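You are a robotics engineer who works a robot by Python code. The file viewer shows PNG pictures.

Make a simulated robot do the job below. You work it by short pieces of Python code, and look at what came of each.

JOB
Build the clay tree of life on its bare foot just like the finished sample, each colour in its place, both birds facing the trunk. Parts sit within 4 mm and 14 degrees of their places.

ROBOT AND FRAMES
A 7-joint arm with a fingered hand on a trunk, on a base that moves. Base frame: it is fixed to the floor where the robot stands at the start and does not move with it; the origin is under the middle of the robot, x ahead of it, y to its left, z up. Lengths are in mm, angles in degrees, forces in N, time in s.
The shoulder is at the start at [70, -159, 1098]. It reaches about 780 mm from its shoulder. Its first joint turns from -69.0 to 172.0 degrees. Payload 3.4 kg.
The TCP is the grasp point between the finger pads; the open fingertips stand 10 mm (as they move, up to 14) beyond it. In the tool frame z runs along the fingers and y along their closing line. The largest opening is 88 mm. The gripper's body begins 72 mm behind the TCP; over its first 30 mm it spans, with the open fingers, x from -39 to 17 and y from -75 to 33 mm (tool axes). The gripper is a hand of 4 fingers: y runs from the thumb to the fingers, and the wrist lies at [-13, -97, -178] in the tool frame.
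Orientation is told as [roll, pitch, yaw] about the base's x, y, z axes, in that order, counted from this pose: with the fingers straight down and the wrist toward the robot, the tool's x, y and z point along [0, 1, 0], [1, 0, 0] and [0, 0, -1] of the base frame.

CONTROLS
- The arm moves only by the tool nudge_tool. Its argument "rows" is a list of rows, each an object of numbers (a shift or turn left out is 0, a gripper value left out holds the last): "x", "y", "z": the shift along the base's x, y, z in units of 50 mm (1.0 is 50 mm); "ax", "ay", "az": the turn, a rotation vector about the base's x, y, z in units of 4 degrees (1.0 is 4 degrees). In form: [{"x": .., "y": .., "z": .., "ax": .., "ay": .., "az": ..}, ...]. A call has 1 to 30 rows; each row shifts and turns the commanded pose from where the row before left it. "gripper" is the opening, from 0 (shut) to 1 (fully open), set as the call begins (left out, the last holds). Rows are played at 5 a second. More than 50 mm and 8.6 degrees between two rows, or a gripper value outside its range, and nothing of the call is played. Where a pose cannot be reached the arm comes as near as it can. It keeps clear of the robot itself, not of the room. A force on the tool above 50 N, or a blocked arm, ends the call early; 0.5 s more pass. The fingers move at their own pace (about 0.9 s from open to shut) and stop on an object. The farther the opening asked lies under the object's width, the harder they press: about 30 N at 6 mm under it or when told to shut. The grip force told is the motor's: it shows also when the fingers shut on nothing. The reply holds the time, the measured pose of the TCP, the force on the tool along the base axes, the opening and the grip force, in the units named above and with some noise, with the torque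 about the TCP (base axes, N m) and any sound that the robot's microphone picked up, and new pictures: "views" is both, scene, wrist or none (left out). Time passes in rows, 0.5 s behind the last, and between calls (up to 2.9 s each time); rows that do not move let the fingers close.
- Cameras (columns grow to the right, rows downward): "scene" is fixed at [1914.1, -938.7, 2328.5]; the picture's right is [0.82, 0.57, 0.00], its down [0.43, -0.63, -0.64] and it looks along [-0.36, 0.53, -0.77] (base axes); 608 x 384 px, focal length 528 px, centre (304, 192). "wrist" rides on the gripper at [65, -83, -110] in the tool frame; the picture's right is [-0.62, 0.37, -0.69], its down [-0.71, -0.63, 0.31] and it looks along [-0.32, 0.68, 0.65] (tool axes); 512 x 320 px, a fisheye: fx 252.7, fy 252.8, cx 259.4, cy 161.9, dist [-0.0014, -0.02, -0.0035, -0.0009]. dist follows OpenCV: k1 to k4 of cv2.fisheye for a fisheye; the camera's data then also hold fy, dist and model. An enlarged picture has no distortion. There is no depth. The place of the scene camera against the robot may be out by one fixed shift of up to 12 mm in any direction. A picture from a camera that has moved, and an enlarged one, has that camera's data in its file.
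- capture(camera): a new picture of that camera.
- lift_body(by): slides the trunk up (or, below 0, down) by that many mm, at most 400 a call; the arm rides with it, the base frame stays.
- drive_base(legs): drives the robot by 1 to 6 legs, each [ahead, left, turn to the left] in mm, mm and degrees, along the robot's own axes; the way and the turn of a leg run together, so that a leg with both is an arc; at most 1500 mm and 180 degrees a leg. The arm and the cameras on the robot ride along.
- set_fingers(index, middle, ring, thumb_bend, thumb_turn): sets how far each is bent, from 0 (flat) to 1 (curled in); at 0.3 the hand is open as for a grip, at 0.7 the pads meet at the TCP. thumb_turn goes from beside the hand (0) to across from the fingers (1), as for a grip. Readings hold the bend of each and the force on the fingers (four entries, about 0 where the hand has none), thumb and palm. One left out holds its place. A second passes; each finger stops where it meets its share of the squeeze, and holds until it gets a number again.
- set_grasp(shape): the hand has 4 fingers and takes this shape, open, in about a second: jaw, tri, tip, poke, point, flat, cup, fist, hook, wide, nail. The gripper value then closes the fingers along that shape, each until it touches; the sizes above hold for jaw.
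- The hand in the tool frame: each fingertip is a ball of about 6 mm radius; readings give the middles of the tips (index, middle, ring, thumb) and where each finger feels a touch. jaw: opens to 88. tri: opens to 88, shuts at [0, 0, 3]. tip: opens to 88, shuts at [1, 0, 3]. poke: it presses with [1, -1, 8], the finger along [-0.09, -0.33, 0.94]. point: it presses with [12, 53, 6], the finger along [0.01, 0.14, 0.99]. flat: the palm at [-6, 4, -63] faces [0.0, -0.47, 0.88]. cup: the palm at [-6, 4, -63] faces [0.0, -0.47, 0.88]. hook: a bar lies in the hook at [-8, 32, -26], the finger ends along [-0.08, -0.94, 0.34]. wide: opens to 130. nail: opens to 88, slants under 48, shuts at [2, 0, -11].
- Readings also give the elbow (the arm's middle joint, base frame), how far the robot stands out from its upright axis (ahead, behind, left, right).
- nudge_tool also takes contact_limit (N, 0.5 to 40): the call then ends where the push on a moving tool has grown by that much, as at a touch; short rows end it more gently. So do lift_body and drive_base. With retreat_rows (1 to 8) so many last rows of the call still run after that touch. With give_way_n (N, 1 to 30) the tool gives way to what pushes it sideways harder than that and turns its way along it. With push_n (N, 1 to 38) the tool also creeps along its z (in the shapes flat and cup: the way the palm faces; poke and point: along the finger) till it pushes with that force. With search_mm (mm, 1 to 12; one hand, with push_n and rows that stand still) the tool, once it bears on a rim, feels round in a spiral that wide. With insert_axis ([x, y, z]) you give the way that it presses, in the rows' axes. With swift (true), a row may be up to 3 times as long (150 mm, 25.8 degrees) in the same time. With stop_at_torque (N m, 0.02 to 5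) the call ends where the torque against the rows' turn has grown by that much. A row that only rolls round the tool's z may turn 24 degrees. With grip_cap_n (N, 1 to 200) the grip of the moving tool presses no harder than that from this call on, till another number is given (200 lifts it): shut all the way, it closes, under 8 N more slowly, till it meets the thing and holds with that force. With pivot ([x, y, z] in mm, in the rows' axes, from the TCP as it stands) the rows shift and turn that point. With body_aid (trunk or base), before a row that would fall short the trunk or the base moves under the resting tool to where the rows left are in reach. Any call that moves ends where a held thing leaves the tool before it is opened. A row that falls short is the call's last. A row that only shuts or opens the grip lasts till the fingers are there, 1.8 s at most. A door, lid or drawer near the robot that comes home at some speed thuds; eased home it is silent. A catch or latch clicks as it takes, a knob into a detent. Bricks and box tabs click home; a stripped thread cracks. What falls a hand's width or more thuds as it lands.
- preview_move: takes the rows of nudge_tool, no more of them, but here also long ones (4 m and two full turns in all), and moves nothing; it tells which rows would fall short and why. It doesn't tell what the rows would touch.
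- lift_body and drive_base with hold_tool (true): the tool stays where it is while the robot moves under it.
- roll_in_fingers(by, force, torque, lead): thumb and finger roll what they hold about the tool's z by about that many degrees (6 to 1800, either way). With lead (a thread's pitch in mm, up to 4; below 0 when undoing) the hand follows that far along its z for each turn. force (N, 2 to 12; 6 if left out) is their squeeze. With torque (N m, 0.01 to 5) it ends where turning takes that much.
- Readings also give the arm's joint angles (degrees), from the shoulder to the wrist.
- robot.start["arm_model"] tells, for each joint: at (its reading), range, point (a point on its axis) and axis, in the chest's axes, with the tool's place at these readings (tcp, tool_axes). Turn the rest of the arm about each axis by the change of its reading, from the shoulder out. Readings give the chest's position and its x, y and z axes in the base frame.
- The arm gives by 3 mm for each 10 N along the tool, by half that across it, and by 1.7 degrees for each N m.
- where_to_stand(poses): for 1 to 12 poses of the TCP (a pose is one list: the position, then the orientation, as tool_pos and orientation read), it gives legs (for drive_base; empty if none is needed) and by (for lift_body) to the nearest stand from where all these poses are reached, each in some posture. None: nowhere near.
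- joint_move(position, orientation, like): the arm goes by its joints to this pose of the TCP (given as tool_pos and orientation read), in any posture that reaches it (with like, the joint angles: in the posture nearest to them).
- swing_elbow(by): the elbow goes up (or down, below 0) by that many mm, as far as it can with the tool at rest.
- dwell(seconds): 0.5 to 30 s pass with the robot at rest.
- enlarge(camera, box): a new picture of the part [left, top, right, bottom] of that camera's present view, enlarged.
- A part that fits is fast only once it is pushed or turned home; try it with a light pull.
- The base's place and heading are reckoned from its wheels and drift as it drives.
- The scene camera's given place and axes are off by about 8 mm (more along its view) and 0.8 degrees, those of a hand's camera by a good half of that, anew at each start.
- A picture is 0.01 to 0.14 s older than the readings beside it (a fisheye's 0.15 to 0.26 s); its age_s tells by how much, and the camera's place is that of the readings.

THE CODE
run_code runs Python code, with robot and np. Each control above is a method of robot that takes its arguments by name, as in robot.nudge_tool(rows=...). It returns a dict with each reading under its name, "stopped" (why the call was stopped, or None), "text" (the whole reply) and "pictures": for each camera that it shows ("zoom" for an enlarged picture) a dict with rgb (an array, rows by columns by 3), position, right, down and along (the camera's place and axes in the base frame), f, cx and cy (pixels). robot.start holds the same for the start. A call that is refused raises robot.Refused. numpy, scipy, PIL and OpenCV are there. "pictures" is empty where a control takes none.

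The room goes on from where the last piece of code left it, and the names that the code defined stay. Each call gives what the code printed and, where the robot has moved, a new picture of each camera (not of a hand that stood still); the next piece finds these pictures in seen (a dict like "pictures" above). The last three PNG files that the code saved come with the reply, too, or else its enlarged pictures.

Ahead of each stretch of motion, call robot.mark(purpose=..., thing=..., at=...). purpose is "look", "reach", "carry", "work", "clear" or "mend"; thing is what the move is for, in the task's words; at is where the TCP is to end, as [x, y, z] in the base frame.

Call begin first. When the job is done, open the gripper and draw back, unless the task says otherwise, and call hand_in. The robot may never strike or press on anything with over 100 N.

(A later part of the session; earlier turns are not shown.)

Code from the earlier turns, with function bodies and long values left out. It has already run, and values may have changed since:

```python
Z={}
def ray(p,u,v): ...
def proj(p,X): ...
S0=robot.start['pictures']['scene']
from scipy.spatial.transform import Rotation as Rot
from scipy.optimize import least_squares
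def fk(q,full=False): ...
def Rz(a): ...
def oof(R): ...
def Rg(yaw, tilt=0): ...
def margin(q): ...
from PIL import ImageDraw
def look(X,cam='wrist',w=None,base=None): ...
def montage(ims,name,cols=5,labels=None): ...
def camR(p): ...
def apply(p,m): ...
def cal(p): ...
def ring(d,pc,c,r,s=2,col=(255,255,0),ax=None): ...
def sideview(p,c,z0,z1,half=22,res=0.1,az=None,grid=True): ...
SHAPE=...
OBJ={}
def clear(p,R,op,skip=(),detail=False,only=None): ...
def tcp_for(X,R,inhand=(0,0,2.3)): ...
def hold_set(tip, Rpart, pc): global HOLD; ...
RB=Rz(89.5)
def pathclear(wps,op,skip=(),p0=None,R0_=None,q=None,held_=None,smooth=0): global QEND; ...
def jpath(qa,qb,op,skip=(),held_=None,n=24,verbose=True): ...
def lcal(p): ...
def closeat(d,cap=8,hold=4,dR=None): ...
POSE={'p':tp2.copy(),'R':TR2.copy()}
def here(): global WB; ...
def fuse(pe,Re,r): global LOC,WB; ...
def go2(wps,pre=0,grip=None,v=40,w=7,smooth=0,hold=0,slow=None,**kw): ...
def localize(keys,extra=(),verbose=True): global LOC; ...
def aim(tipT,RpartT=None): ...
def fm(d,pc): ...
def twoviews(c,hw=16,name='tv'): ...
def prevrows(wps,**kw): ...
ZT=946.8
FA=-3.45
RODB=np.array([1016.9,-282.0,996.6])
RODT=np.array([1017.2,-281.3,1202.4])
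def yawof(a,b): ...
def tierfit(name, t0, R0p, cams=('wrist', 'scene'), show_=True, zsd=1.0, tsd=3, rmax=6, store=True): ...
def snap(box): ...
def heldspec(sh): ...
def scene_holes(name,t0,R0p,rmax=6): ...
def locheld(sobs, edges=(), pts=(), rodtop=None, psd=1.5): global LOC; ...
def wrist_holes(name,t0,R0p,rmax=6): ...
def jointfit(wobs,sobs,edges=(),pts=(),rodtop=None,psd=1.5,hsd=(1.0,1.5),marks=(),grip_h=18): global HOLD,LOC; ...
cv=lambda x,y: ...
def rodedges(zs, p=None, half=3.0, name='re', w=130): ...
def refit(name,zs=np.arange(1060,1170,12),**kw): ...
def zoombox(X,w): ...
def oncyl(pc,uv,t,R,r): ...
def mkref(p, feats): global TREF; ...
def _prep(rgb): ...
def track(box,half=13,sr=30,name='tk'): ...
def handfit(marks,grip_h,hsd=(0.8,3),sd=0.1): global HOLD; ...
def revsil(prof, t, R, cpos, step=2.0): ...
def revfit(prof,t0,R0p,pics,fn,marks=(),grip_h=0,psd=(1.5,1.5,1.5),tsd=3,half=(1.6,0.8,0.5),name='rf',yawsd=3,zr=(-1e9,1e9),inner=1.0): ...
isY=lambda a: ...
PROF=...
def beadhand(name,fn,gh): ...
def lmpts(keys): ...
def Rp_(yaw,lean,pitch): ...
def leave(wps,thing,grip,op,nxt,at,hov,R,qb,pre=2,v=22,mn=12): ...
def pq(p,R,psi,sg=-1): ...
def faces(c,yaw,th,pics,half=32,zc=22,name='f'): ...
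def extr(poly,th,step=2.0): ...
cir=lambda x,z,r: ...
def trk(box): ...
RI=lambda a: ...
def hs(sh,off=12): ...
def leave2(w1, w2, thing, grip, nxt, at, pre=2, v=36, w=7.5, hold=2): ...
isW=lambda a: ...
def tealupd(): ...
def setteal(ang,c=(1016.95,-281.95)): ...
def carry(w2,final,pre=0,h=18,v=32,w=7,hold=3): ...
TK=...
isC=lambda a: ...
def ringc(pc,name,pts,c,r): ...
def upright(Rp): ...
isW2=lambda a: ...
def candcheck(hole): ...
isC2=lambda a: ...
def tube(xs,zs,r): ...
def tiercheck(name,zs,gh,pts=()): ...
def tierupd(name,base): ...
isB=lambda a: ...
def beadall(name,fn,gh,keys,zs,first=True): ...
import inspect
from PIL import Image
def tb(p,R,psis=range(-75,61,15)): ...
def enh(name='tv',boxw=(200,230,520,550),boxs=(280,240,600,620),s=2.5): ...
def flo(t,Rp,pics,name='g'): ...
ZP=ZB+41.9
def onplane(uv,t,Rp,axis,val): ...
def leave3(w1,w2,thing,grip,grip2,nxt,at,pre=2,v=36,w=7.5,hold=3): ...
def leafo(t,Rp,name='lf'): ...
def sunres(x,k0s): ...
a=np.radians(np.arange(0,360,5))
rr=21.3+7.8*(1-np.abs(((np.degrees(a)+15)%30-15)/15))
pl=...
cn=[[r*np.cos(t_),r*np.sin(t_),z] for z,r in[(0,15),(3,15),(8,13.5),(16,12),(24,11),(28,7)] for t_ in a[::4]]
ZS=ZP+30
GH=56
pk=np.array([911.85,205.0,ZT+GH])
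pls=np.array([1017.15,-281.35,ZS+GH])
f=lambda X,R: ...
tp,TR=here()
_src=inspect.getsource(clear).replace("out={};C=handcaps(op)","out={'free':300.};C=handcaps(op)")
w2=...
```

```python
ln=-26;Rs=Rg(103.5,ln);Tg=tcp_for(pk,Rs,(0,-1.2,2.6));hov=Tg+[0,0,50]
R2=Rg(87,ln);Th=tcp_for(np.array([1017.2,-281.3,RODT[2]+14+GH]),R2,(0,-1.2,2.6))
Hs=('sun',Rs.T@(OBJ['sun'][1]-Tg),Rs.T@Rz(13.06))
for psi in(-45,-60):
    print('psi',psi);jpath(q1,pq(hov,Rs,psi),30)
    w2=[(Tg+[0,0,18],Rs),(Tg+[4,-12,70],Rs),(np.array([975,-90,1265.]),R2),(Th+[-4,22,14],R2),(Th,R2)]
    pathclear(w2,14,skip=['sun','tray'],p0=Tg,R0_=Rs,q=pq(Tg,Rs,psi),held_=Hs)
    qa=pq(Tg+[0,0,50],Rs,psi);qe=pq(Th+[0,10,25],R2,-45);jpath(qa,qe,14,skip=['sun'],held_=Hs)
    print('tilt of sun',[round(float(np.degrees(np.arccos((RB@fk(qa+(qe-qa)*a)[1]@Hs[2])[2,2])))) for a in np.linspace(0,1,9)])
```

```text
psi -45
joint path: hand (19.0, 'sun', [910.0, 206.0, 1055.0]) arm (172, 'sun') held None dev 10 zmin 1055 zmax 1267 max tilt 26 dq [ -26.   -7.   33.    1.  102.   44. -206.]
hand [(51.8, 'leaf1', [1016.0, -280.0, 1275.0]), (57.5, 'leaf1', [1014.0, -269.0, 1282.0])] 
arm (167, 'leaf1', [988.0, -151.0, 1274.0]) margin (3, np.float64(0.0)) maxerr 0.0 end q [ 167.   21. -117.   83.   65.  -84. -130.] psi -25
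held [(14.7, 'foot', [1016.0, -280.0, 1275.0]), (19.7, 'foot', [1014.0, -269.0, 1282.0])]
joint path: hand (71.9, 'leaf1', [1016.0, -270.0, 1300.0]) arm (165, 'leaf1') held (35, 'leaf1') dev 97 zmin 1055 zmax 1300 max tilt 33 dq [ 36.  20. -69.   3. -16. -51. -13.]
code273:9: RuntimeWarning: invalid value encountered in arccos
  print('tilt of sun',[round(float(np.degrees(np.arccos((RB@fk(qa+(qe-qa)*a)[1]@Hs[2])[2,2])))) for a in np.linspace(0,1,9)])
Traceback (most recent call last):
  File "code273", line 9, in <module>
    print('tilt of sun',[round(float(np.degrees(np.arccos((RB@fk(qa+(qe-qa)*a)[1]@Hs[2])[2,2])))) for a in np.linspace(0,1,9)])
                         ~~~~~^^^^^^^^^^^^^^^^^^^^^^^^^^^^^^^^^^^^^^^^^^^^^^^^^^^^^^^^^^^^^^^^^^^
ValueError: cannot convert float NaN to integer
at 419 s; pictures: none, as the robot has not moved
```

```python
for psi in(-45,-60):
    print('psi',psi);jpath(q1,pq(hov,Rs,psi),30)
    pathclear(w2,14,skip=['sun','tray'],p0=Tg,R0_=Rs,q=pq(Tg,Rs,psi),held_=Hs)
    qa=pq(Tg+[0,0,50],Rs,psi);qe=pq(Th+[0,10,25],R2,-45);jpath(qa,qe,14,skip=['sun'],held_=Hs)
    print('tilt of sun',[round(float(np.degrees(np.arccos(min(1,(RB@fk(qa+(qe-qa)*a)[1]@Hs[2])[2,2]))))) for a in np.linspace(0,1,9)])
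```

```text
psi -45
joint path: hand (19.0, 'sun', [910.0, 206.0, 1055.0]) arm (172, 'sun') held None dev 10 zmin 1055 zmax 1267 max tilt 26 dq [ -26.   -7.   33.    1.  102.   44. -206.]
hand [(51.8, 'leaf1', [1016.0, -280.0, 1275.0]), (57.5, 'leaf1', [1014.0, -269.0, 1282.0])] 
arm (167, 'leaf1', [988.0, -151.0, 1274.0]) margin (3, np.float64(0.0)) maxerr 0.0 end q [ 167.   21. -117.   83.   65.  -84. -130.] psi -25
held [(14.7, 'foot', [1016.0, -280.0, 1275.0]), (19.7, 'foot', [1014.0, -269.0, 1282.0])]
joint path: hand (71.9, 'leaf1', [1016.0, -270.0, 1300.0]) arm (165, 'leaf1') held (35, 'leaf1') dev 97 zmin 1055 zmax 1300 max tilt 33 dq [ 36.  20. -69.   3. -16. -51. -13.]
tilt of sun [0, 3, 5, 7, 7, 7, 5, 3, 0]
psi -60
joint path: hand (19.0, 'sun', [910.0, 206.0, 1055.0]) arm (172, 'sun') held None dev 10 zmin 1055 zmax 1267 max tilt 26 dq [ -35.  -11.   22.    1.  113.   35. -204.]
hand [(51.8, 'leaf1', [1016.0, -280.0, 1275.0]), (57.5, 'leaf1', [1014.0, -269.0, 1282.0])] 
arm (167, 'leaf1', [988.0, -151.0, 1274.0]) margin (6, np.float64(0.0)) maxerr 0.0 end q [ 164.   22. -120.   83.   69.  -87. -131.] psi -30
held [(14.7, 'foot', [1016.0, -280.0, 1275.0]), (19.7, 'foot', [1014.0, -269.0, 1282.0])]
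joint path: hand (71.9, 'leaf1', [1016.0, -270.0, 1300.0]) arm (180, 'leaf1') held (35, 'leaf1') dev 108 zmin 1055 zmax 1304 max tilt 35 dq [ 44.  24. -58.   3. -27. -42. -16.]
tilt of sun [0, 4, 7, 8, 9, 8, 7, 4, 0]
at 419 s; pictures: none, as the robot has not moved
```

```python
tp,TR=here();wp=[(tp+[0,0,42],TR),(tp+[-4,50,58],TR)]
pathclear(wp,30);qb=pq(hov,Rs,-42);c,dev=jpath(QEND,qb,30);jpath(QEND,qb,30,skip=['sun','tray'])
if prevrows(wp,v=22,smooth=1) and c>12:
    r=leave(wp,'second leaf',0.36,32,'sun',Tg,hov,Rs,qb,mn=10)
    localize(TK)
    c=np.array([911.85,205.0,ZT])
    pw=lcal(look(c+[0,0,45],base=lcal(WB),w=170));ps=cal(look(c+[0,0,45],cam='scene',base=cal(S0),w=50));Z['sunC']=pw
    faces(c,13.06,13.3,[pw,ps],half=45,zc=45,name='f1')
    p=look(np.array([1017,-282,1165.]),cam='scene',base=cal(S0),w=80);Image.fromarray(p['rgb']).save('a.png')
```

```text
hand [(7.7, 'leaf1', [967.0, -279.0, 1236.0]), (8.9, 'leaf1', [967.0, -279.0, 1222.0])] 
arm (144, 'leaf1', [967.0, -279.0, 1222.0]) margin (20, np.float64(0.0)) maxerr 0.0 end q [146.  14. -91.  75.  -6. -91.  91.] psi -41
joint path: hand (19.0, 'sun', [910.0, 206.0, 1055.0]) arm (172, 'sun') held None dev 11 zmin 1055 zmax 1267 max tilt 26 dq [ -25.   -6.   35.    1.  100.   46. -206.]
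joint path: hand (34.1, 'leaf1', [963.0, -229.0, 1267.0]) arm (208, 'leaf1') held None dev 11 zmin 1055 zmax 1267 max tilt 26 dq [ -25.   -6.   35.    1.  100.   46. -206.]
6 rows: every row is in reach
stop: None | t 421.9 pos [962.8, -230.0, 1267.6] ori [1.0, -3.2, -91.8] F [0.0, -0.1, 0.9] open 30.6 grip 0.0
   q [148.0, 13.4, -89.7, 75.4, -8.2, -91.1, 91.8] elbow [655.7, -140.6, 1411.1] base [404.1, -348.1, 89.5] chest [403.7, -349.2, 1187.7]
   pose [963.08, -229.37, 1267.37] aim-read [0.0, -0.3, -1.0] [0.0, 0.0, 0.1] psi -38 meanF None
joint path: hand (19.6, 'sun', [910.0, 206.0, 1055.0]) arm (172, 'sun') held None dev 9 zmin 1055 zmax 1271 max tilt 26 dq [ -27.   -5.   34.    0.  102.   46. -207.]
stop: None | t 426.6 pos [909.9, 205.6, 1056.4] ori [-25.9, -0.1, 103.4] F [0.2, 0.1, -0.6] open 30.7 grip 0.0
   q [124.3, 9.3, -52.7, 76.2, 89.9, -42.1, -115.3] elbow [631.5, -47.9, 1326.6] base [404.1, -348.1, 89.6] chest [404.4, -347.4, 1187.9]
   pose [910.47, 206.07, 1055.72] aim-read [-0.0, -0.4, -1.3] [-0.0, -0.2, 0.1] psi -37 meanF None
code18:9: RuntimeWarning: invalid value encountered in divide
  resp=ndi.uniform_filter(g,int(4/res))/ndi.uniform_filter(g,int(16/res))
  localize [] pose [910.47, 206.07, 1055.72] shift [-0.0, 0.0, 0.0] rot [-0.0, -0.0, -0.0] res []
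at 427 s; pictures: scene, wrist, f1.png, a.png
```

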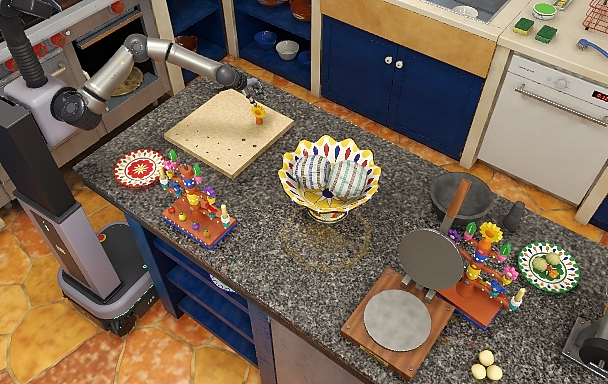

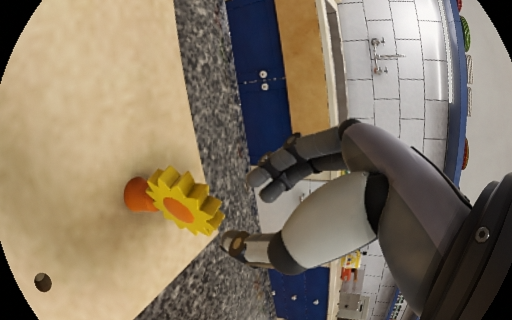

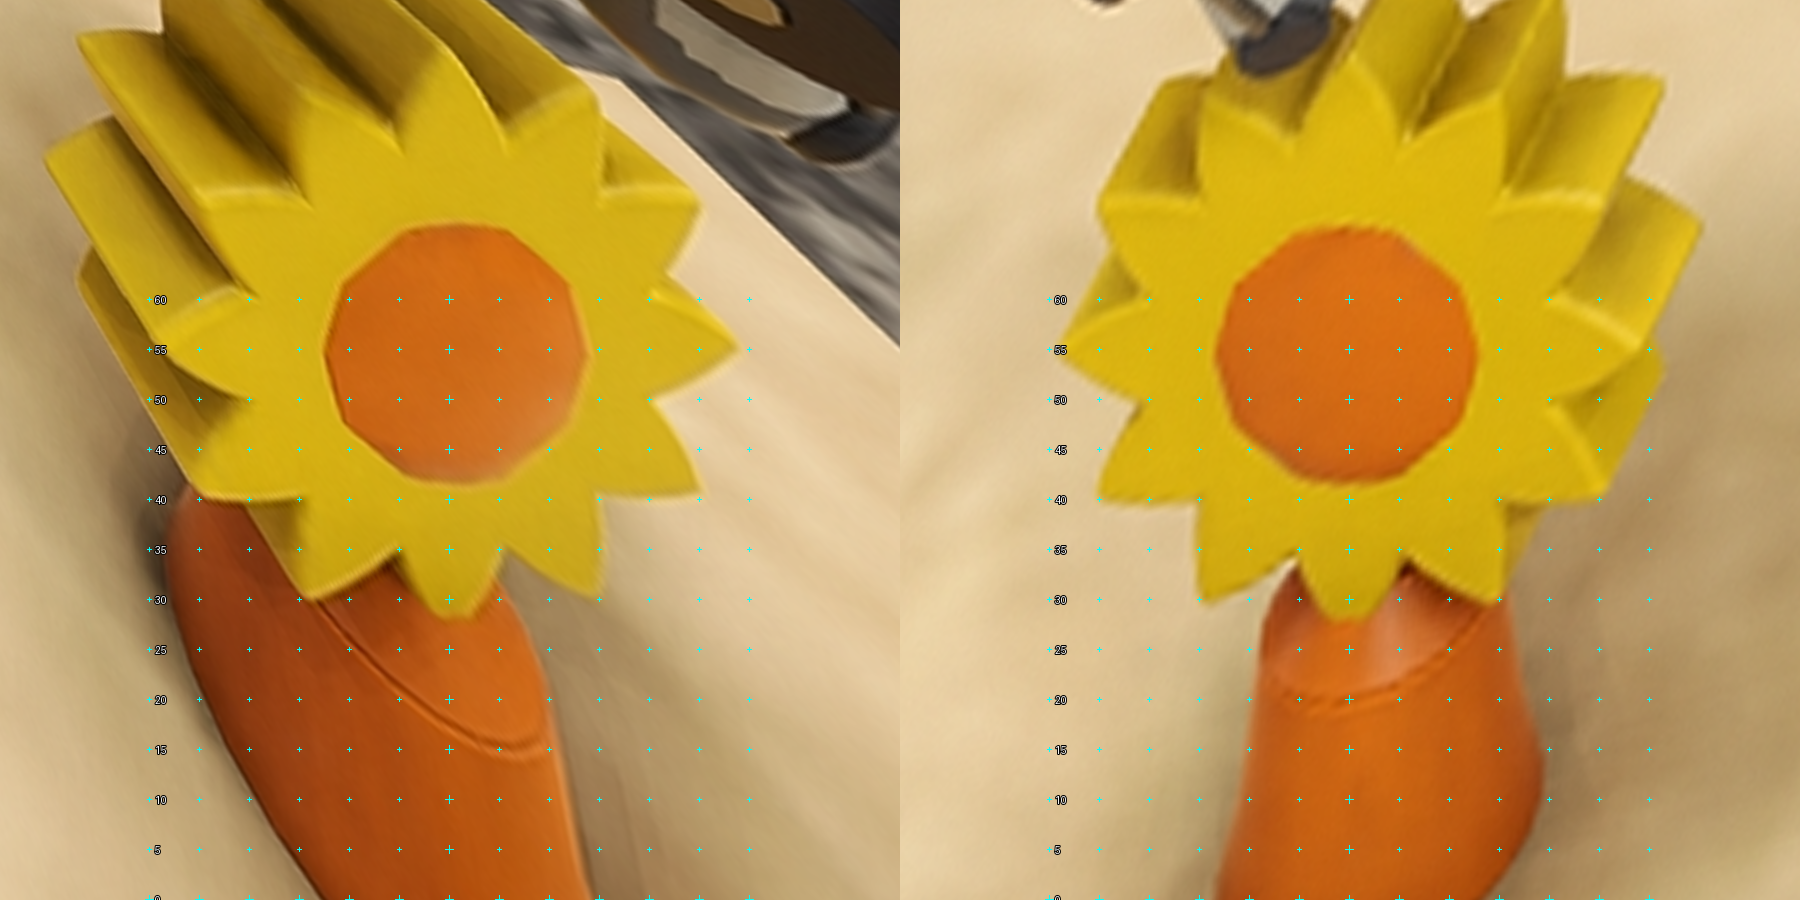

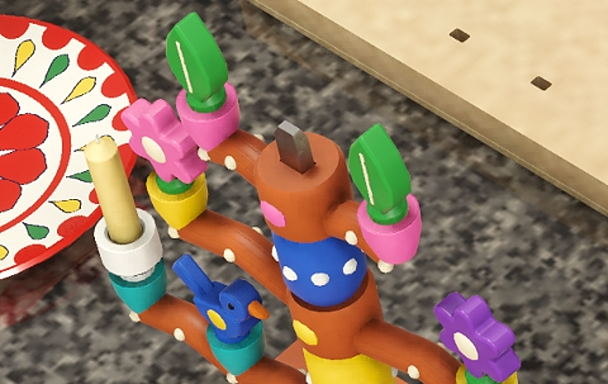

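```python
pathclear([(Tg,Rs)],30,skip=['tray'])
if prevrows([(Tg,Rs)],v=12):
    r=go2([(Tg+[0,0,18],Rs),(Tg,Rs)],v=10,hold=2)
    print(POSE['p']-Tg,r['fingertips'])
    pw=lcal(look(c+[0,0,45],base=lcal(WB),w=200));ps=cal(look(c+[0,0,45],cam='scene',base=cal(S0),w=50));Z['sunD']=pw
    faces(c,13.06,13.3,[pw,ps],half=45,zc=45,name='f1')
```

```text
hand [(6.8, 'sun', [910.0, 206.0, 1030.0]), (6.9, 'sun', [910.0, 206.0, 1018.0])] 
arm (129, 'sun', [910.0, 206.0, 1005.0]) margin (34, np.float64(0.0)) maxerr 0.0 end q [ 120.   13.  -48.   76.   96.  -38. -124.] psi -34
6 rows: every row is in reach
stop: None | t 428.4 pos [911.0, 206.8, 1003.7] ori [-26.2, -0.2, 103.4] F [-0.2, 0.1, 0.4] open 30.7 grip 0.1
   q [120.3, 11.8, -48.1, 76.9, 97.1, -38.1, -124.1] elbow [643.2, -37.9, 1307.1] base [404.1, -348.1, 89.5] chest [405.0, -347.7, 1186.5]
   pose [910.61, 206.14, 1004.94] aim-read [-0.3, -0.5, 0.4] [-0.2, 0.2, 0.1] psi -35 meanF [0.22, 0.46, -0.02]
[ 0.1  0.2 -0.2] [[6.8, 22.3, 3.3], [-8.0, 20.6, 3.0], [-21.1, -6.1, -46.9], [0.0, -22.3, 3.0]]
at 428 s; pictures: scene, wrist, f1.png
```

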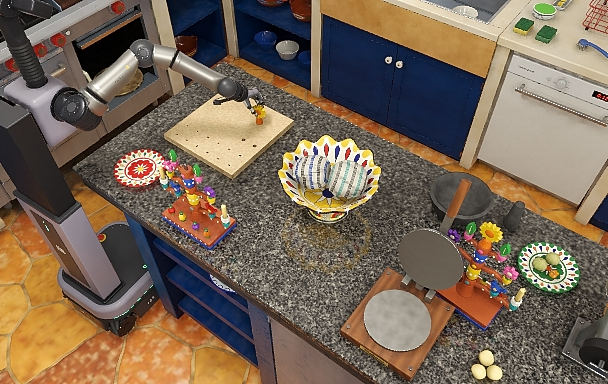

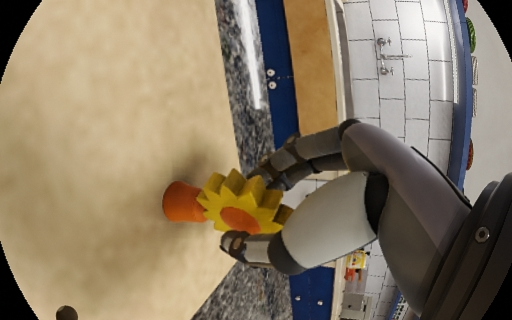

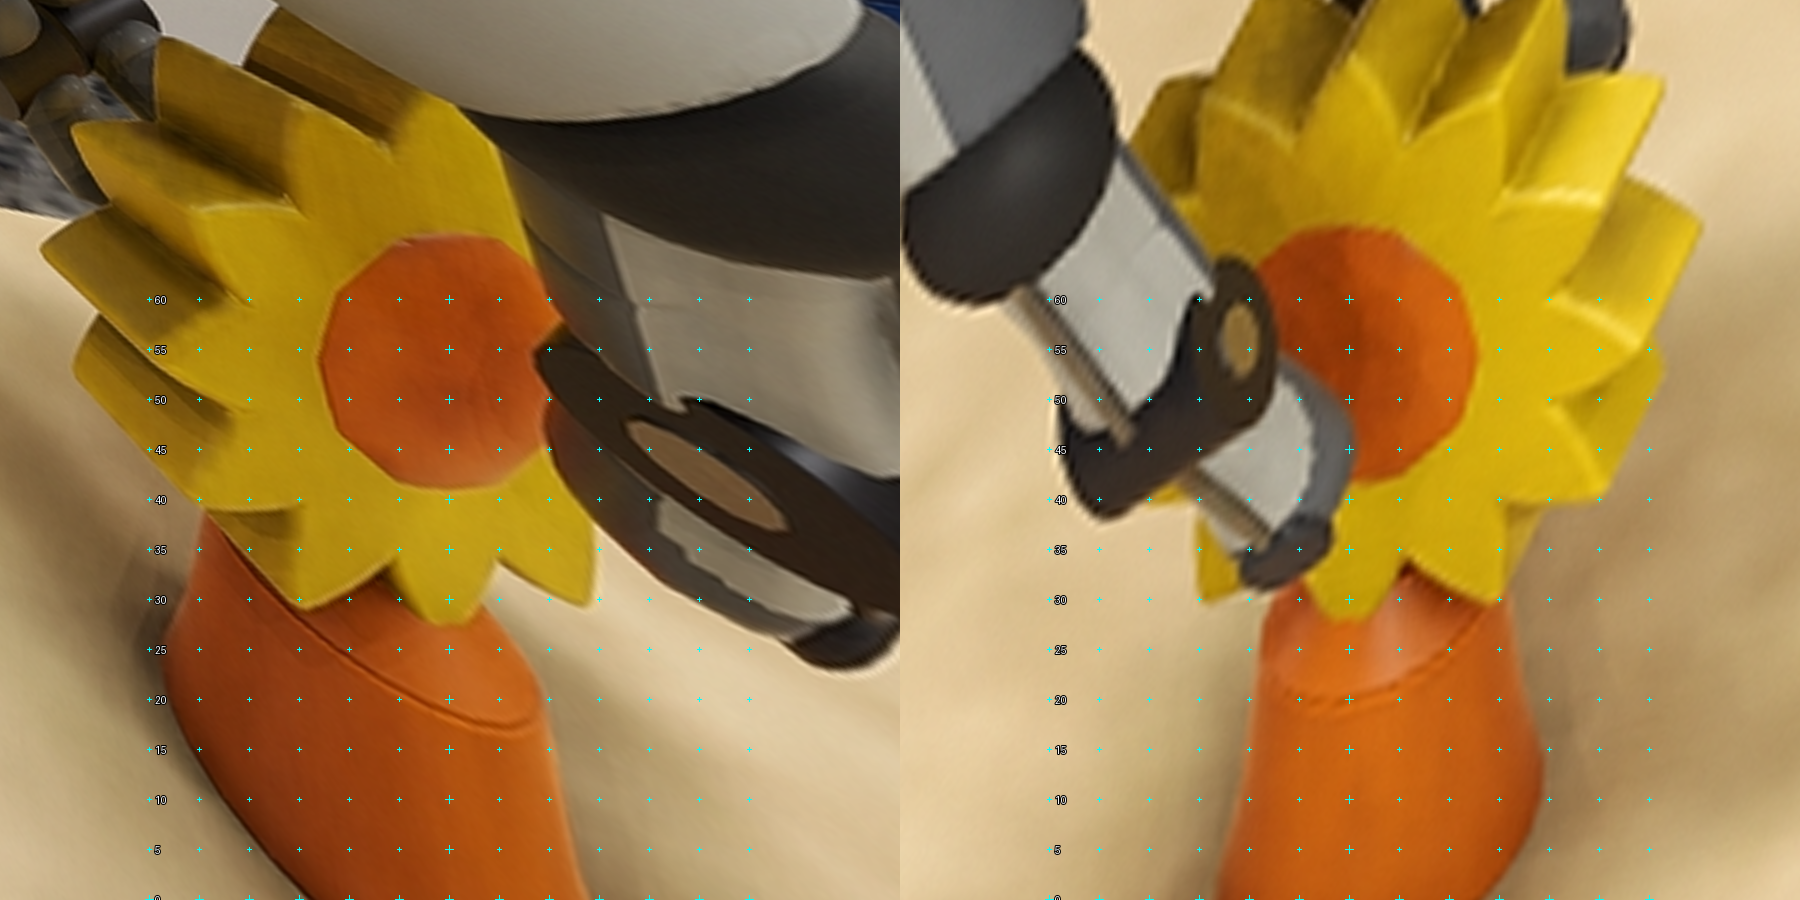

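```python
print(PROF);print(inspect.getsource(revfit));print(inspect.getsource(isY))
Z['coneW']=lcal(look(c+[0,0,12],base=lcal(WB),w=85));Z['coneS']=cal(look(c+[0,0,12],cam='scene',base=cal(S0),w=40));Z['coneC']=Z['sunC']
r=closeat((0.0,0.0,0.0),cap=12,hold=5);print(r['touch'],r['opening'])
pw=lcal(look(c+[0,0,45],base=lcal(WB),w=200));ps=cal(look(c+[0,0,45],cam='scene',base=cal(S0),w=50));Z['sunE']=pw
faces(c,13.06,13.3,[pw,ps],half=45,zc=40,name='f1')
```

```text
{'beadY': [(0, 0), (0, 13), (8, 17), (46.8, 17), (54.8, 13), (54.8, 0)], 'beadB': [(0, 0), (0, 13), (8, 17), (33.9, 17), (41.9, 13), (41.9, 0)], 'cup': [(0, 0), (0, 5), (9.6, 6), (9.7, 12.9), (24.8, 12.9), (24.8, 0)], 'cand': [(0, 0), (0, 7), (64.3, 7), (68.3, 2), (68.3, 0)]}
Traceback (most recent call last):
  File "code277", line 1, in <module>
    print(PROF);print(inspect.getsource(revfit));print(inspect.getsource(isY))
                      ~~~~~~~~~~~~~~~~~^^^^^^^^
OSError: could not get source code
at 428 s; pictures: none, as the robot has not moved
```

```python
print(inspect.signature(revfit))
Z['coneW']=lcal(look(c+[0,0,12],base=lcal(WB),w=85));Z['coneS']=cal(look(c+[0,0,12],cam='scene',base=cal(S0),w=40));Z['coneC']=Z['sunC']
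r=closeat((0.0,0.0,0.0),cap=12,hold=5);print(r['touch'],r['opening'])
pw=lcal(look(c+[0,0,45],base=lcal(WB),w=200));ps=cal(look(c+[0,0,45],cam='scene',base=cal(S0),w=50));Z['sunE']=pw
faces(c,13.06,13.3,[pw,ps],half=45,zc=40,name='f1')
montage([sideview(Z['coneW'],c,-15,45),sideview(Z['coneS'],c,-15,45)],'b',2) if False else None
Image.fromarray(Z['coneW']['rgb']).resize((1024,1024),Image.LANCZOS).save('a.png')
```

```text
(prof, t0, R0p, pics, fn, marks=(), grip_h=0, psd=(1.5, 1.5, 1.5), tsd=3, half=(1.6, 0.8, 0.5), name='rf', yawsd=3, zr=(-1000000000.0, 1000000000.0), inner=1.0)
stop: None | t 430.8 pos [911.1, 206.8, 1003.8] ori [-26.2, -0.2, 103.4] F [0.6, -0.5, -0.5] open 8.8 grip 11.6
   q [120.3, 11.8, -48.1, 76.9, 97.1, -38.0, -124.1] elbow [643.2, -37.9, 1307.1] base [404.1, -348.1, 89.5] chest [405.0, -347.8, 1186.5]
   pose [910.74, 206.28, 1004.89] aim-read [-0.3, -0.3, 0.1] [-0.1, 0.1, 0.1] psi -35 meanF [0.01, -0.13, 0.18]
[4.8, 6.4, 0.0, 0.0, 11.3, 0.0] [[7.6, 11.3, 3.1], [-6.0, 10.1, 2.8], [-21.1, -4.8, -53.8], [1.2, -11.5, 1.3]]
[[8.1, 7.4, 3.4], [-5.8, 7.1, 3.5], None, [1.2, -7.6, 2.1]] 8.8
at 431 s; pictures: scene, wrist, f1.png, a.png
```

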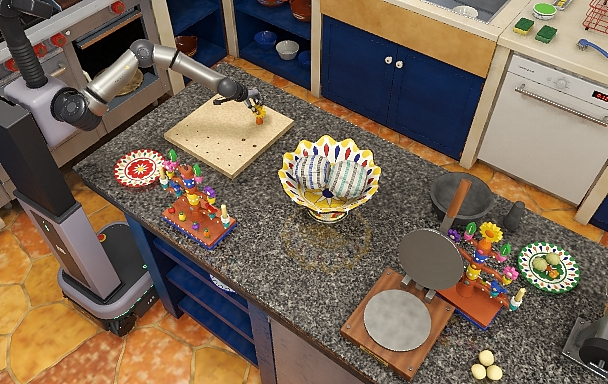

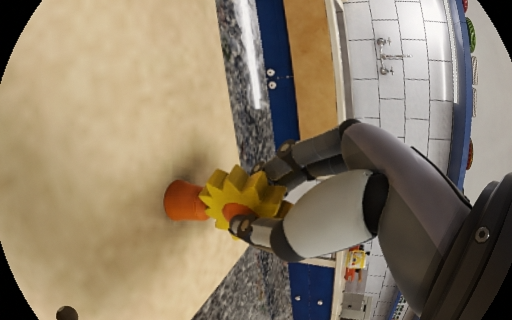

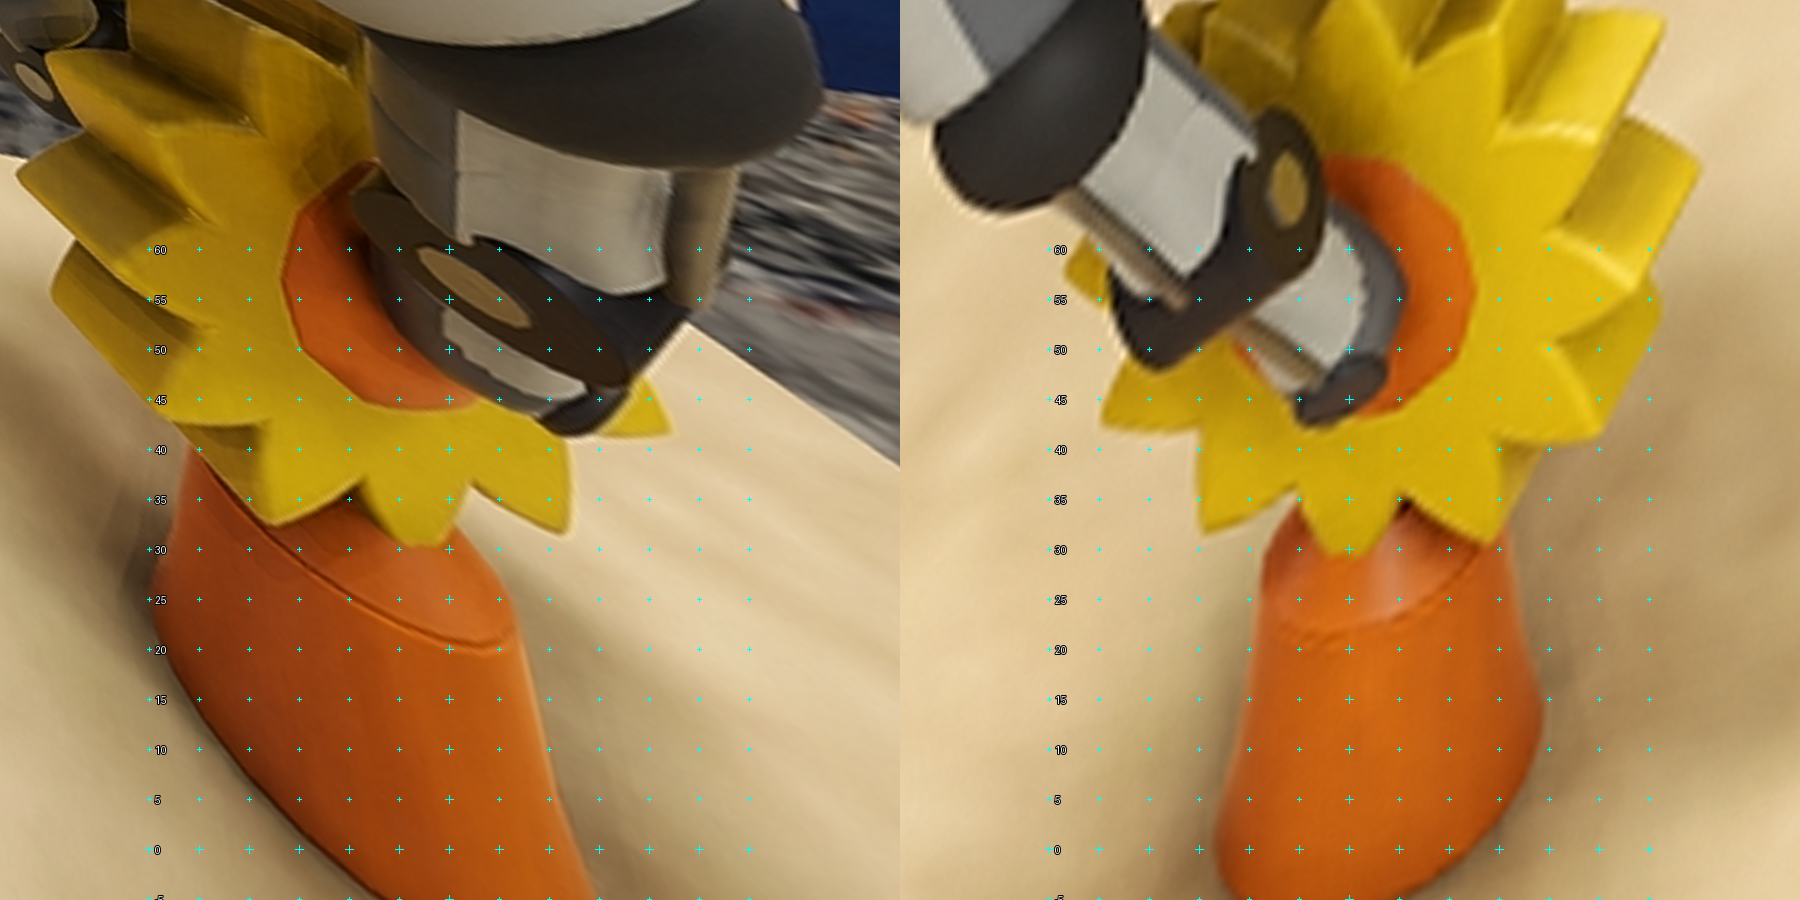

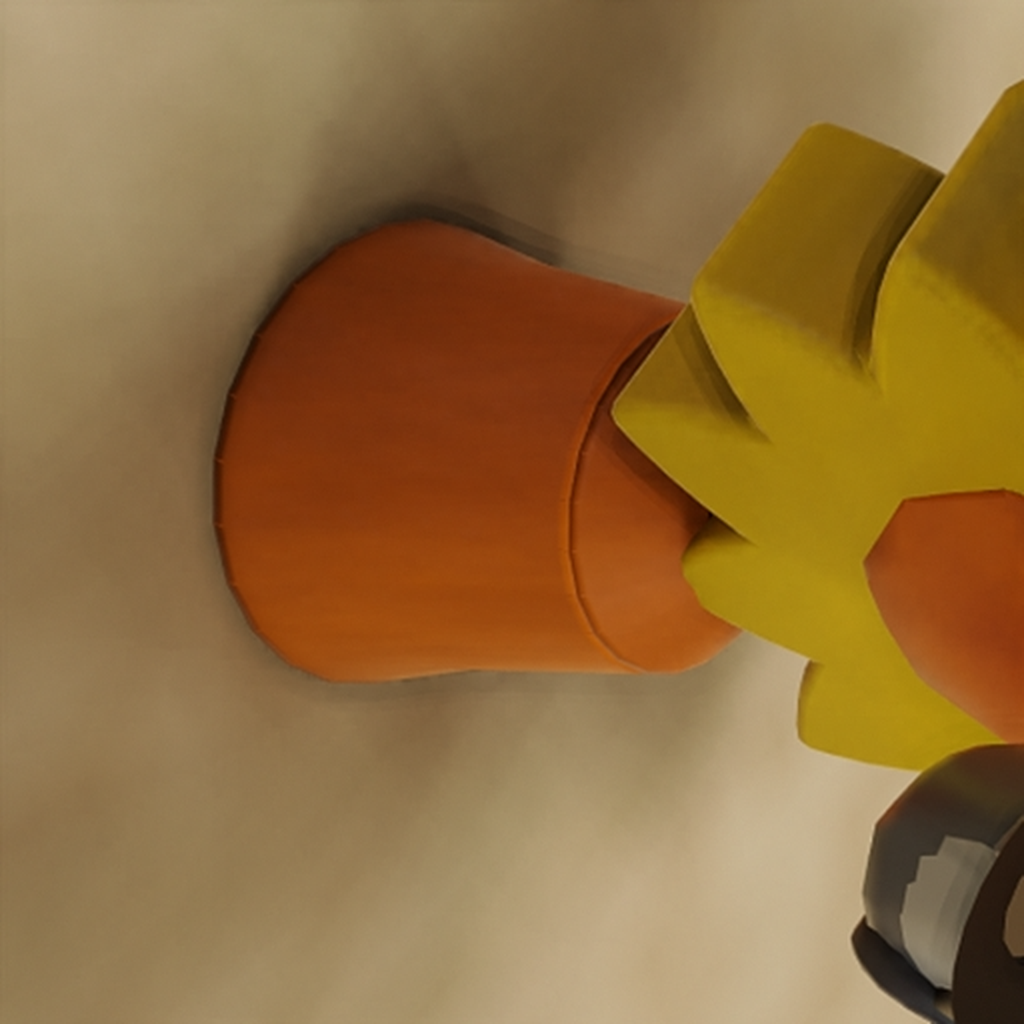

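```python
h2=lambda L_:[((u+.5)/2-.5,(v+.5)/2-.5) for u,v in L_]
def circ(p,pts,z):
    X=np.array([o+d*(z-o[2])/d[2] for o,d in(ray(p,*uv) for uv in pts)])[:,:2]
    s=least_squares(lambda x:np.linalg.norm(X-x[:2],axis=1)-x[2],[*X.mean(0),12]);return s.x.round(2).tolist(),np.abs(s.fun).max().round(2)
b_=h2([(215,490),(232,397),(262,330),(300,280),(345,243),(420,219),(228,585),(255,632),(295,667),(340,681)]);u_=h2([(563,530),(575,452),(600,385),(640,335),(578,610),(610,655),(660,673)])
print(circ(Z['coneW'],b_,ZT+0.3))
for z in(22,23,24,25,26):print(z,circ(Z['coneW'],u_,ZT+z))
def sunov(t,Rp,pics,name='so',s=1.6,prof=((0.3,15),(10,12.3),(24,11))):
    ims=[]
    for pc in pics:
        im=Image.fromarray(pc['rgb']);im=im.resize((int(im.width*s),int(im.height*s)),Image.LANCZOS);d=ImageDraw.Draw(im)
        for z,r_ in prof:ring(d,pc,t+Rp[:,2]*z,r_,s,col=(0,255,255),ax=Rp[:,2])
        a=np.radians(np.arange(0,361,15));r_=np.where(np.arange(25)%2,21.0,29.0)
        for y in(-6.65,):
            X=np.c_[r_*np.sin(a),np.full(25,y),54.8+r_*np.cos(a)]@Rp.T+t;d.line([tuple(x) for x in (proj(pc,X)+.5)*s-.5],fill=(0,0,255))
        ims.append(np.array(im))
    montage(ims,name,len(ims))
sunov(c,Rz(13.06),[Z['coneW'],Z['coneS']])
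```

```text
([911.18, 204.39, 14.69], np.float64(0.17))
22 ([912.19, 206.01, 11.08], np.float64(0.12))
23 ([911.37, 205.04, 10.97], np.float64(0.12))
24 ([910.55, 204.06, 10.87], np.float64(0.12))
25 ([909.73, 203.08, 10.76], np.float64(0.12))
26 ([908.91, 202.1, 10.65], np.float64(0.12))
at 431 s; pictures: so.png
```

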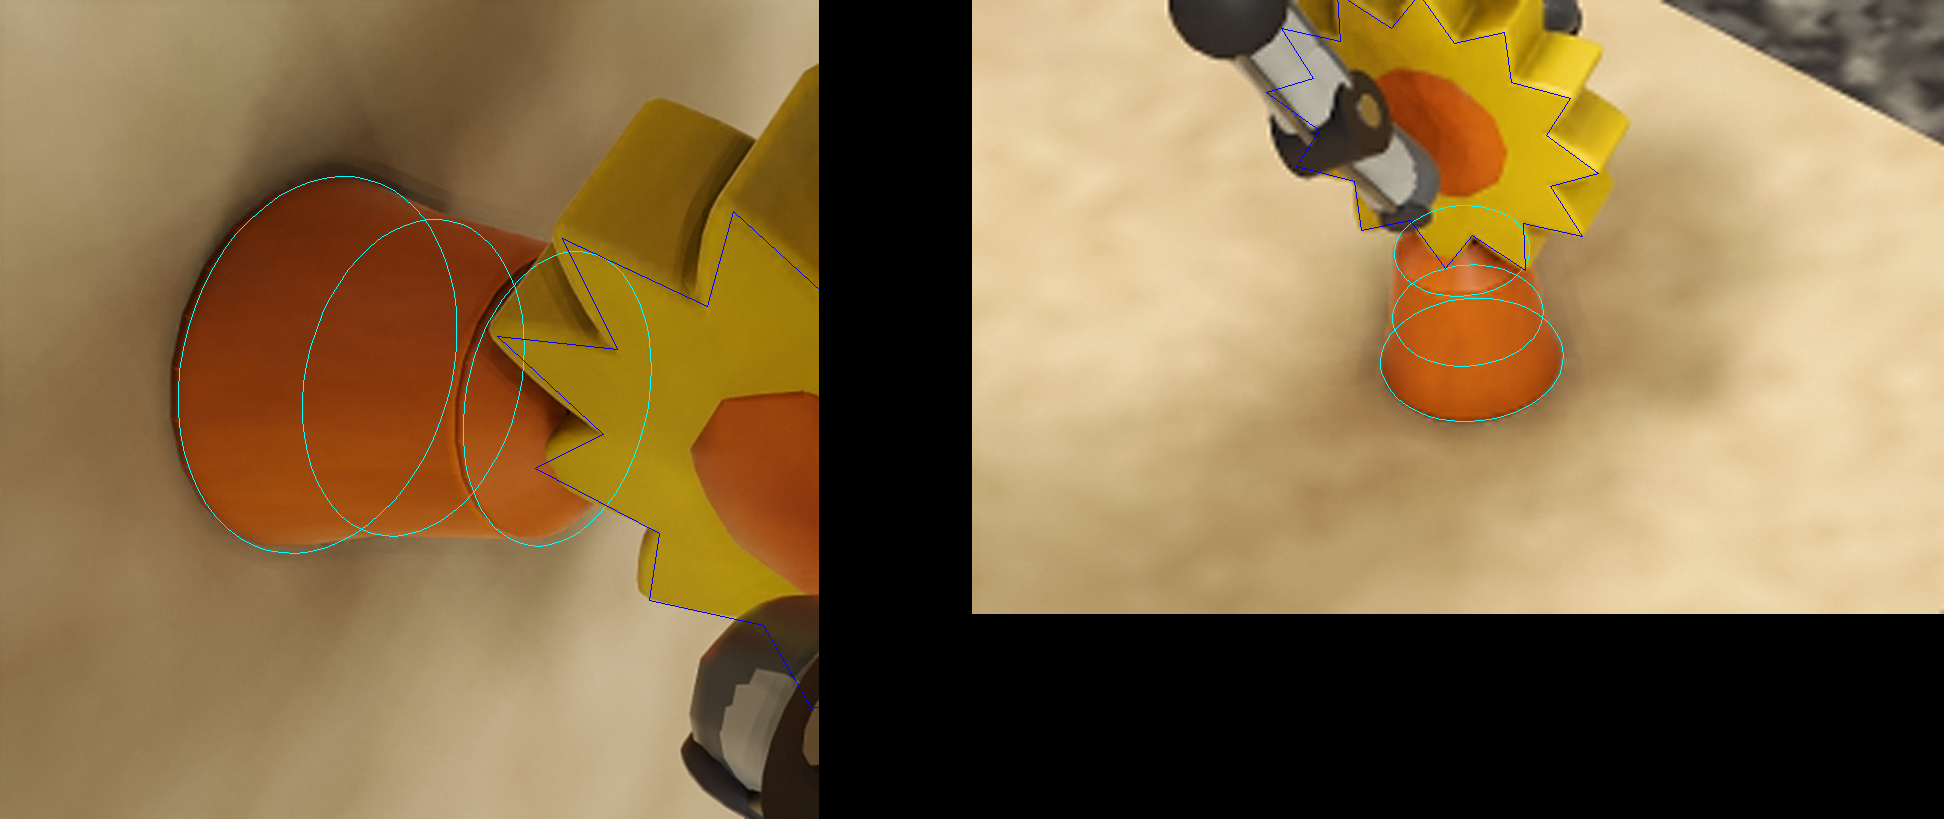

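```python
def sunpics(t,Rp,name='sp',w=125,ws=45,zc=25):
    here();pw=look(t+Rp[:,2]*zc,base=lcal(WB),w=w);ps=look(t+Rp[:,2]*zc,cam='scene',base=cal(S0),w=ws);Z[name+'w']=pw;Z[name+'s']=ps;ims=[]
    for p_,pc in((pw,lcal(pw)),(ps,cal(ps))):
        a=p_['rgb'].astype(float);a=(255*(a/np.percentile(a,99.5)).clip(0,1)**0.8).astype(np.uint8)
        im=Image.fromarray(a).resize((a.shape[1]*2,a.shape[0]*2),Image.LANCZOS);d=ImageDraw.Draw(im)
        for k in range(12):
            for y,nm in((-6.65,'f'),(6.65,'b')):
                u,v=(proj(pc,t+Rp@tipl(k,y))+.5)*2-.5
                if nm=='f' or k in(2,3,4,8,9,10):d.ellipse([u-2,v-2,u+2,v+2],outline=(0,0,255));d.text((u+5,v-4),nm+str(k),fill=(0,0,255))
        for a_ in np.radians(np.arange(0,360,15)):
            u,v=(proj(pc,t+Rp@[14.9*np.cos(a_),14.9*np.sin(a_),0.3])+.5)*2-.5;d.ellipse([u-1,v-1,u+1,v+1],outline=(0,255,255))
        im.save(name+('w' if p_ is pw else 's')+'.png')
def tipl(k,y): a=np.radians(30*k);return np.array([28.9*np.sin(a),y,54.8+28.9*np.cos(a)])
Rp=Rz(13.06)@Rot.from_euler('xy',[-2.4,-1.2],degrees=True).as_matrix();t=c+[0,0.3,0.3]
sunpics(t,Rp,zc=35,w=140)
```

```text
at 431 s; pictures: spw.png, sps.png
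```

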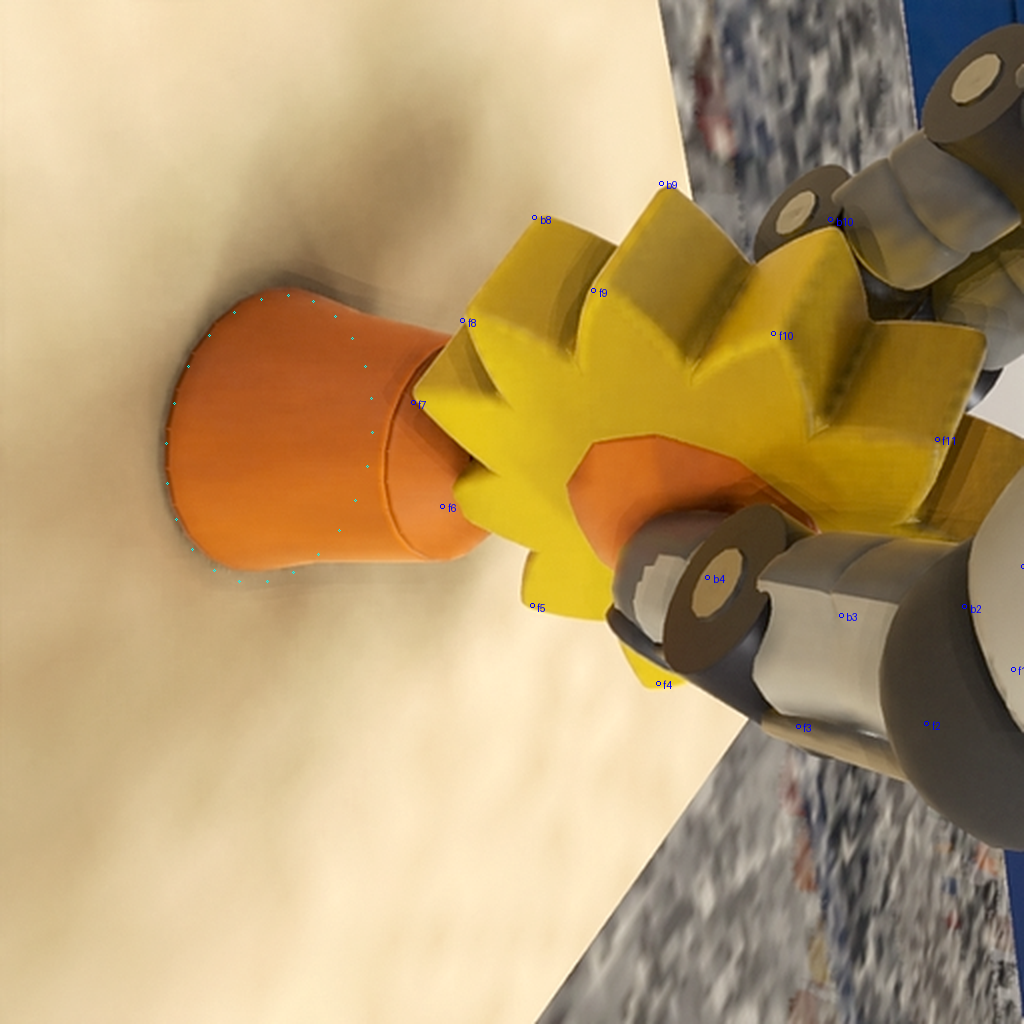

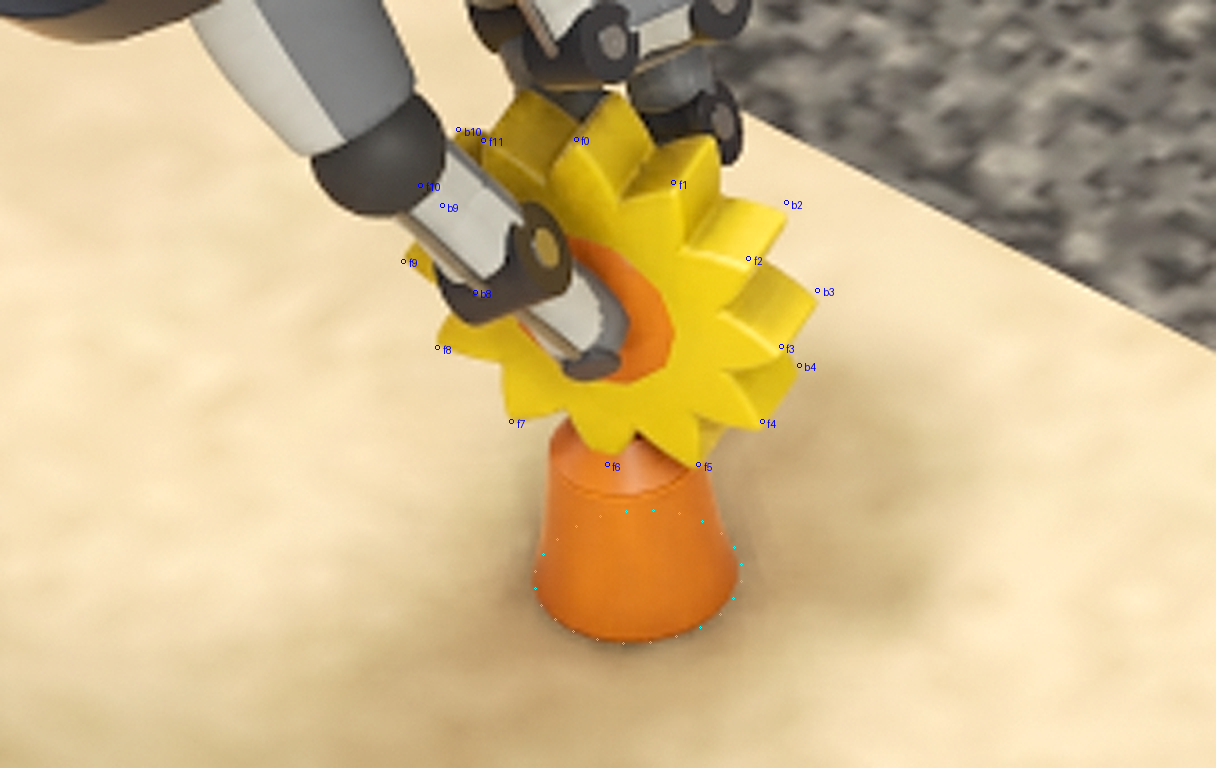

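```python
def sunfit(t0,R0p,wt,wr,wu,stp,sr,su=(),edges=(),name='sp',csd=1.2):
    global LOC
    here();b=cal(WB);pw=Z[name+'w'];ps=cal(Z[name+'s']);u2=lambda uv:((uv[0]+.5)/2-.5,(uv[1]+.5)/2-.5);L0=LOC.copy()
    cr=lambda uv:camR(b).T@ray(cal(pw),*u2(uv))[1];loc=lambda k:tipl(int(k[1:]),-6.4 if k[0]=='f' else 6.4)
    ax=(RODT-RODB)/np.linalg.norm(RODT-RODB);cor=np.array([Rz(FA)@[sx*5.8,sy*3.25,0] for sx in(-1,1) for sy in(-1,1)]);E=[camR(b).T@ray(cal(p),*uv)[1] for p,uv in edges]
    def mod(x): return t0+x[:3],Rot.from_rotvec(np.radians(x[3:6])).as_matrix()@R0p,apply(b,L0+np.r_[x[6:9],0,0,0])
    def res(x):
        t,R,cm=mod(x);out=list(x[6:9]/csd);Rc=camR(cm)
        for rf,tips,rings,sd in((lambda uv:(cm['position'],Rc@cr(uv)),wt,((wr,0.3,14.8),(wu,23.6,11.0)),0.25),(lambda uv:ray(ps,*u2(uv)),stp,((sr,0.3,14.9),(su,23.6,11.0)),0.35)):
            for k,uv in tips.items():o,d=rf(uv);e=t+R@loc(k)-o;out+=list((e-d*(e@d))/(sd*1.8))
            for C,z,r_ in rings:
                cc=t+R[:,2]*z
                for uv in C:o,d=rf(uv);X=o+d*((cc-o)@R[:,2])/(d@R[:,2]);out.append((np.linalg.norm(X-cc)-r_)/sd)
        for a in E:
            n=np.cross(Rc@a,ax);n/=np.linalg.norm(n);out.append((abs((cm['position']-RODT)@n)-np.abs(cor@n).max())/0.25)
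        return np.array(out)
    s=least_squares(res,np.zeros(9));t,R,cm=mod(s.x);sd=np.sqrt(np.diag(np.linalg.inv(s.jac.T@s.jac)))
    LOC=L0+np.r_[s.x[6:9],0,0,0];POSE['p']=POSE['p']+(cm['position']-apply(b,L0)['position']);here();hold_set(t,R,lcal(WB))
    print('sun',t.round(2).tolist(),Rot.from_matrix(R).as_euler('xyz',degrees=True).round(2).tolist(),'cam shift',s.x[6:].round(2).tolist(),'sd',sd.round(2).tolist(),'rms',np.sqrt((s.fun**2).mean()).round(2),'max',np.abs(s.fun).max().round(1),'rodtop-sun',(RODT-t).round(2).tolist());return t,R
t,Rp=sunfit(t,Rp,dict(b8=(540,215),f8=(468,320),f7=(415,394),b9=(667,186),b10=(838,227),f10=(778,343),f5=(522,601),f4=(650,687),b11=(984,330)),
  [(165,450),(176,392),(200,340),(240,303),(285,288),(170,500),(195,545),(235,570)],[(383,460),(390,410),(412,372),(387,515),(415,553)],
  dict(f5=(699,467),f4=(760,430),f3=(783,355),b3=(819,299),b2=(787,210),f2=(748,266),f1=(676,191),b1=(712,135),f7=(511,421),f8=(437,346),f9=(404,260),b0=(615,92)),
  [(535,580),(555,617),(620,641),(690,629),(730,598),(740,565)],[(620,496),(575,485),(665,487)])
tp,TR=here();Th,Rh=aim(RODT+[0,0,16],Rz(FA));print(Th,oof(Rh))
Hs=heldspec('sun');pre=Th+[0,10,20]
pathclear([(tp+[0,0,45],TR)],14,skip=['sun','tray']);qa=QEND.copy()
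for psi in(-40,-45,-50):
    qe=pq(pre,Rh,psi);print(qe.round(),margin(qe));jpath(qa,qe,14,skip=['sun','tray'],held_=Hs)
```

```text
sun [911.11, 205.92, 947.21] [-1.17, -0.3, 11.97] cam shift [0.19, 0.07, 0.4] sd [0.61, 0.71, 0.83, 0.25, 0.16, 0.42, 0.53, 0.9, 0.77] rms 0.46 max 1.3 rodtop-sun [106.09, -487.22, 255.19]
[1017.5 -281.8 1276.1] [-25.9  -1.3  88. ]
hand [(300.0, 'free', [911.0, 207.0, 1016.0]), (300.0, 'free', [911.0, 207.0, 1027.0])] 
arm (262, 'cand1', [911.0, 207.0, 1016.0]) margin (33, np.float64(0.0)) maxerr 0.0 end q [ 124.   10.  -52.   76.   91.  -41. -117.] psi -37
[ 159.   26. -125.   78.   77.  -96. -129.] 11.294572485225672
joint path: hand (67.8, 'leaf2', [1025.0, -251.0, 1294.0]) arm (156, 'leaf1') held (33, 'leaf1') dev 96 zmin 1050 zmax 1296 max tilt 33 dq [ 35.  16. -73.   2. -14. -55. -13.]
[ 156.   28. -128.   78.   81.  -99. -130.] 14.187845629552612
joint path: hand (66.6, 'leaf2', [1025.0, -252.0, 1293.0]) arm (150, 'leaf1') held (32, 'leaf2') dev 94 zmin 1050 zmax 1296 max tilt 32 dq [ 32.  18. -76.   2. -10. -58. -13.]
[ 153.   30. -130.   78.   85. -102. -130.] 13.149283184347908
joint path: hand (64.7, 'leaf2', [1033.0, -232.0, 1288.0]) arm (144, 'leaf1') held (31, 'leaf2') dev 92 zmin 1050 zmax 1296 max tilt 31 dq [ 29.  20. -78.   2.  -6. -61. -14.]
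at 431 s; pictures: none, as the robot has not moved
```

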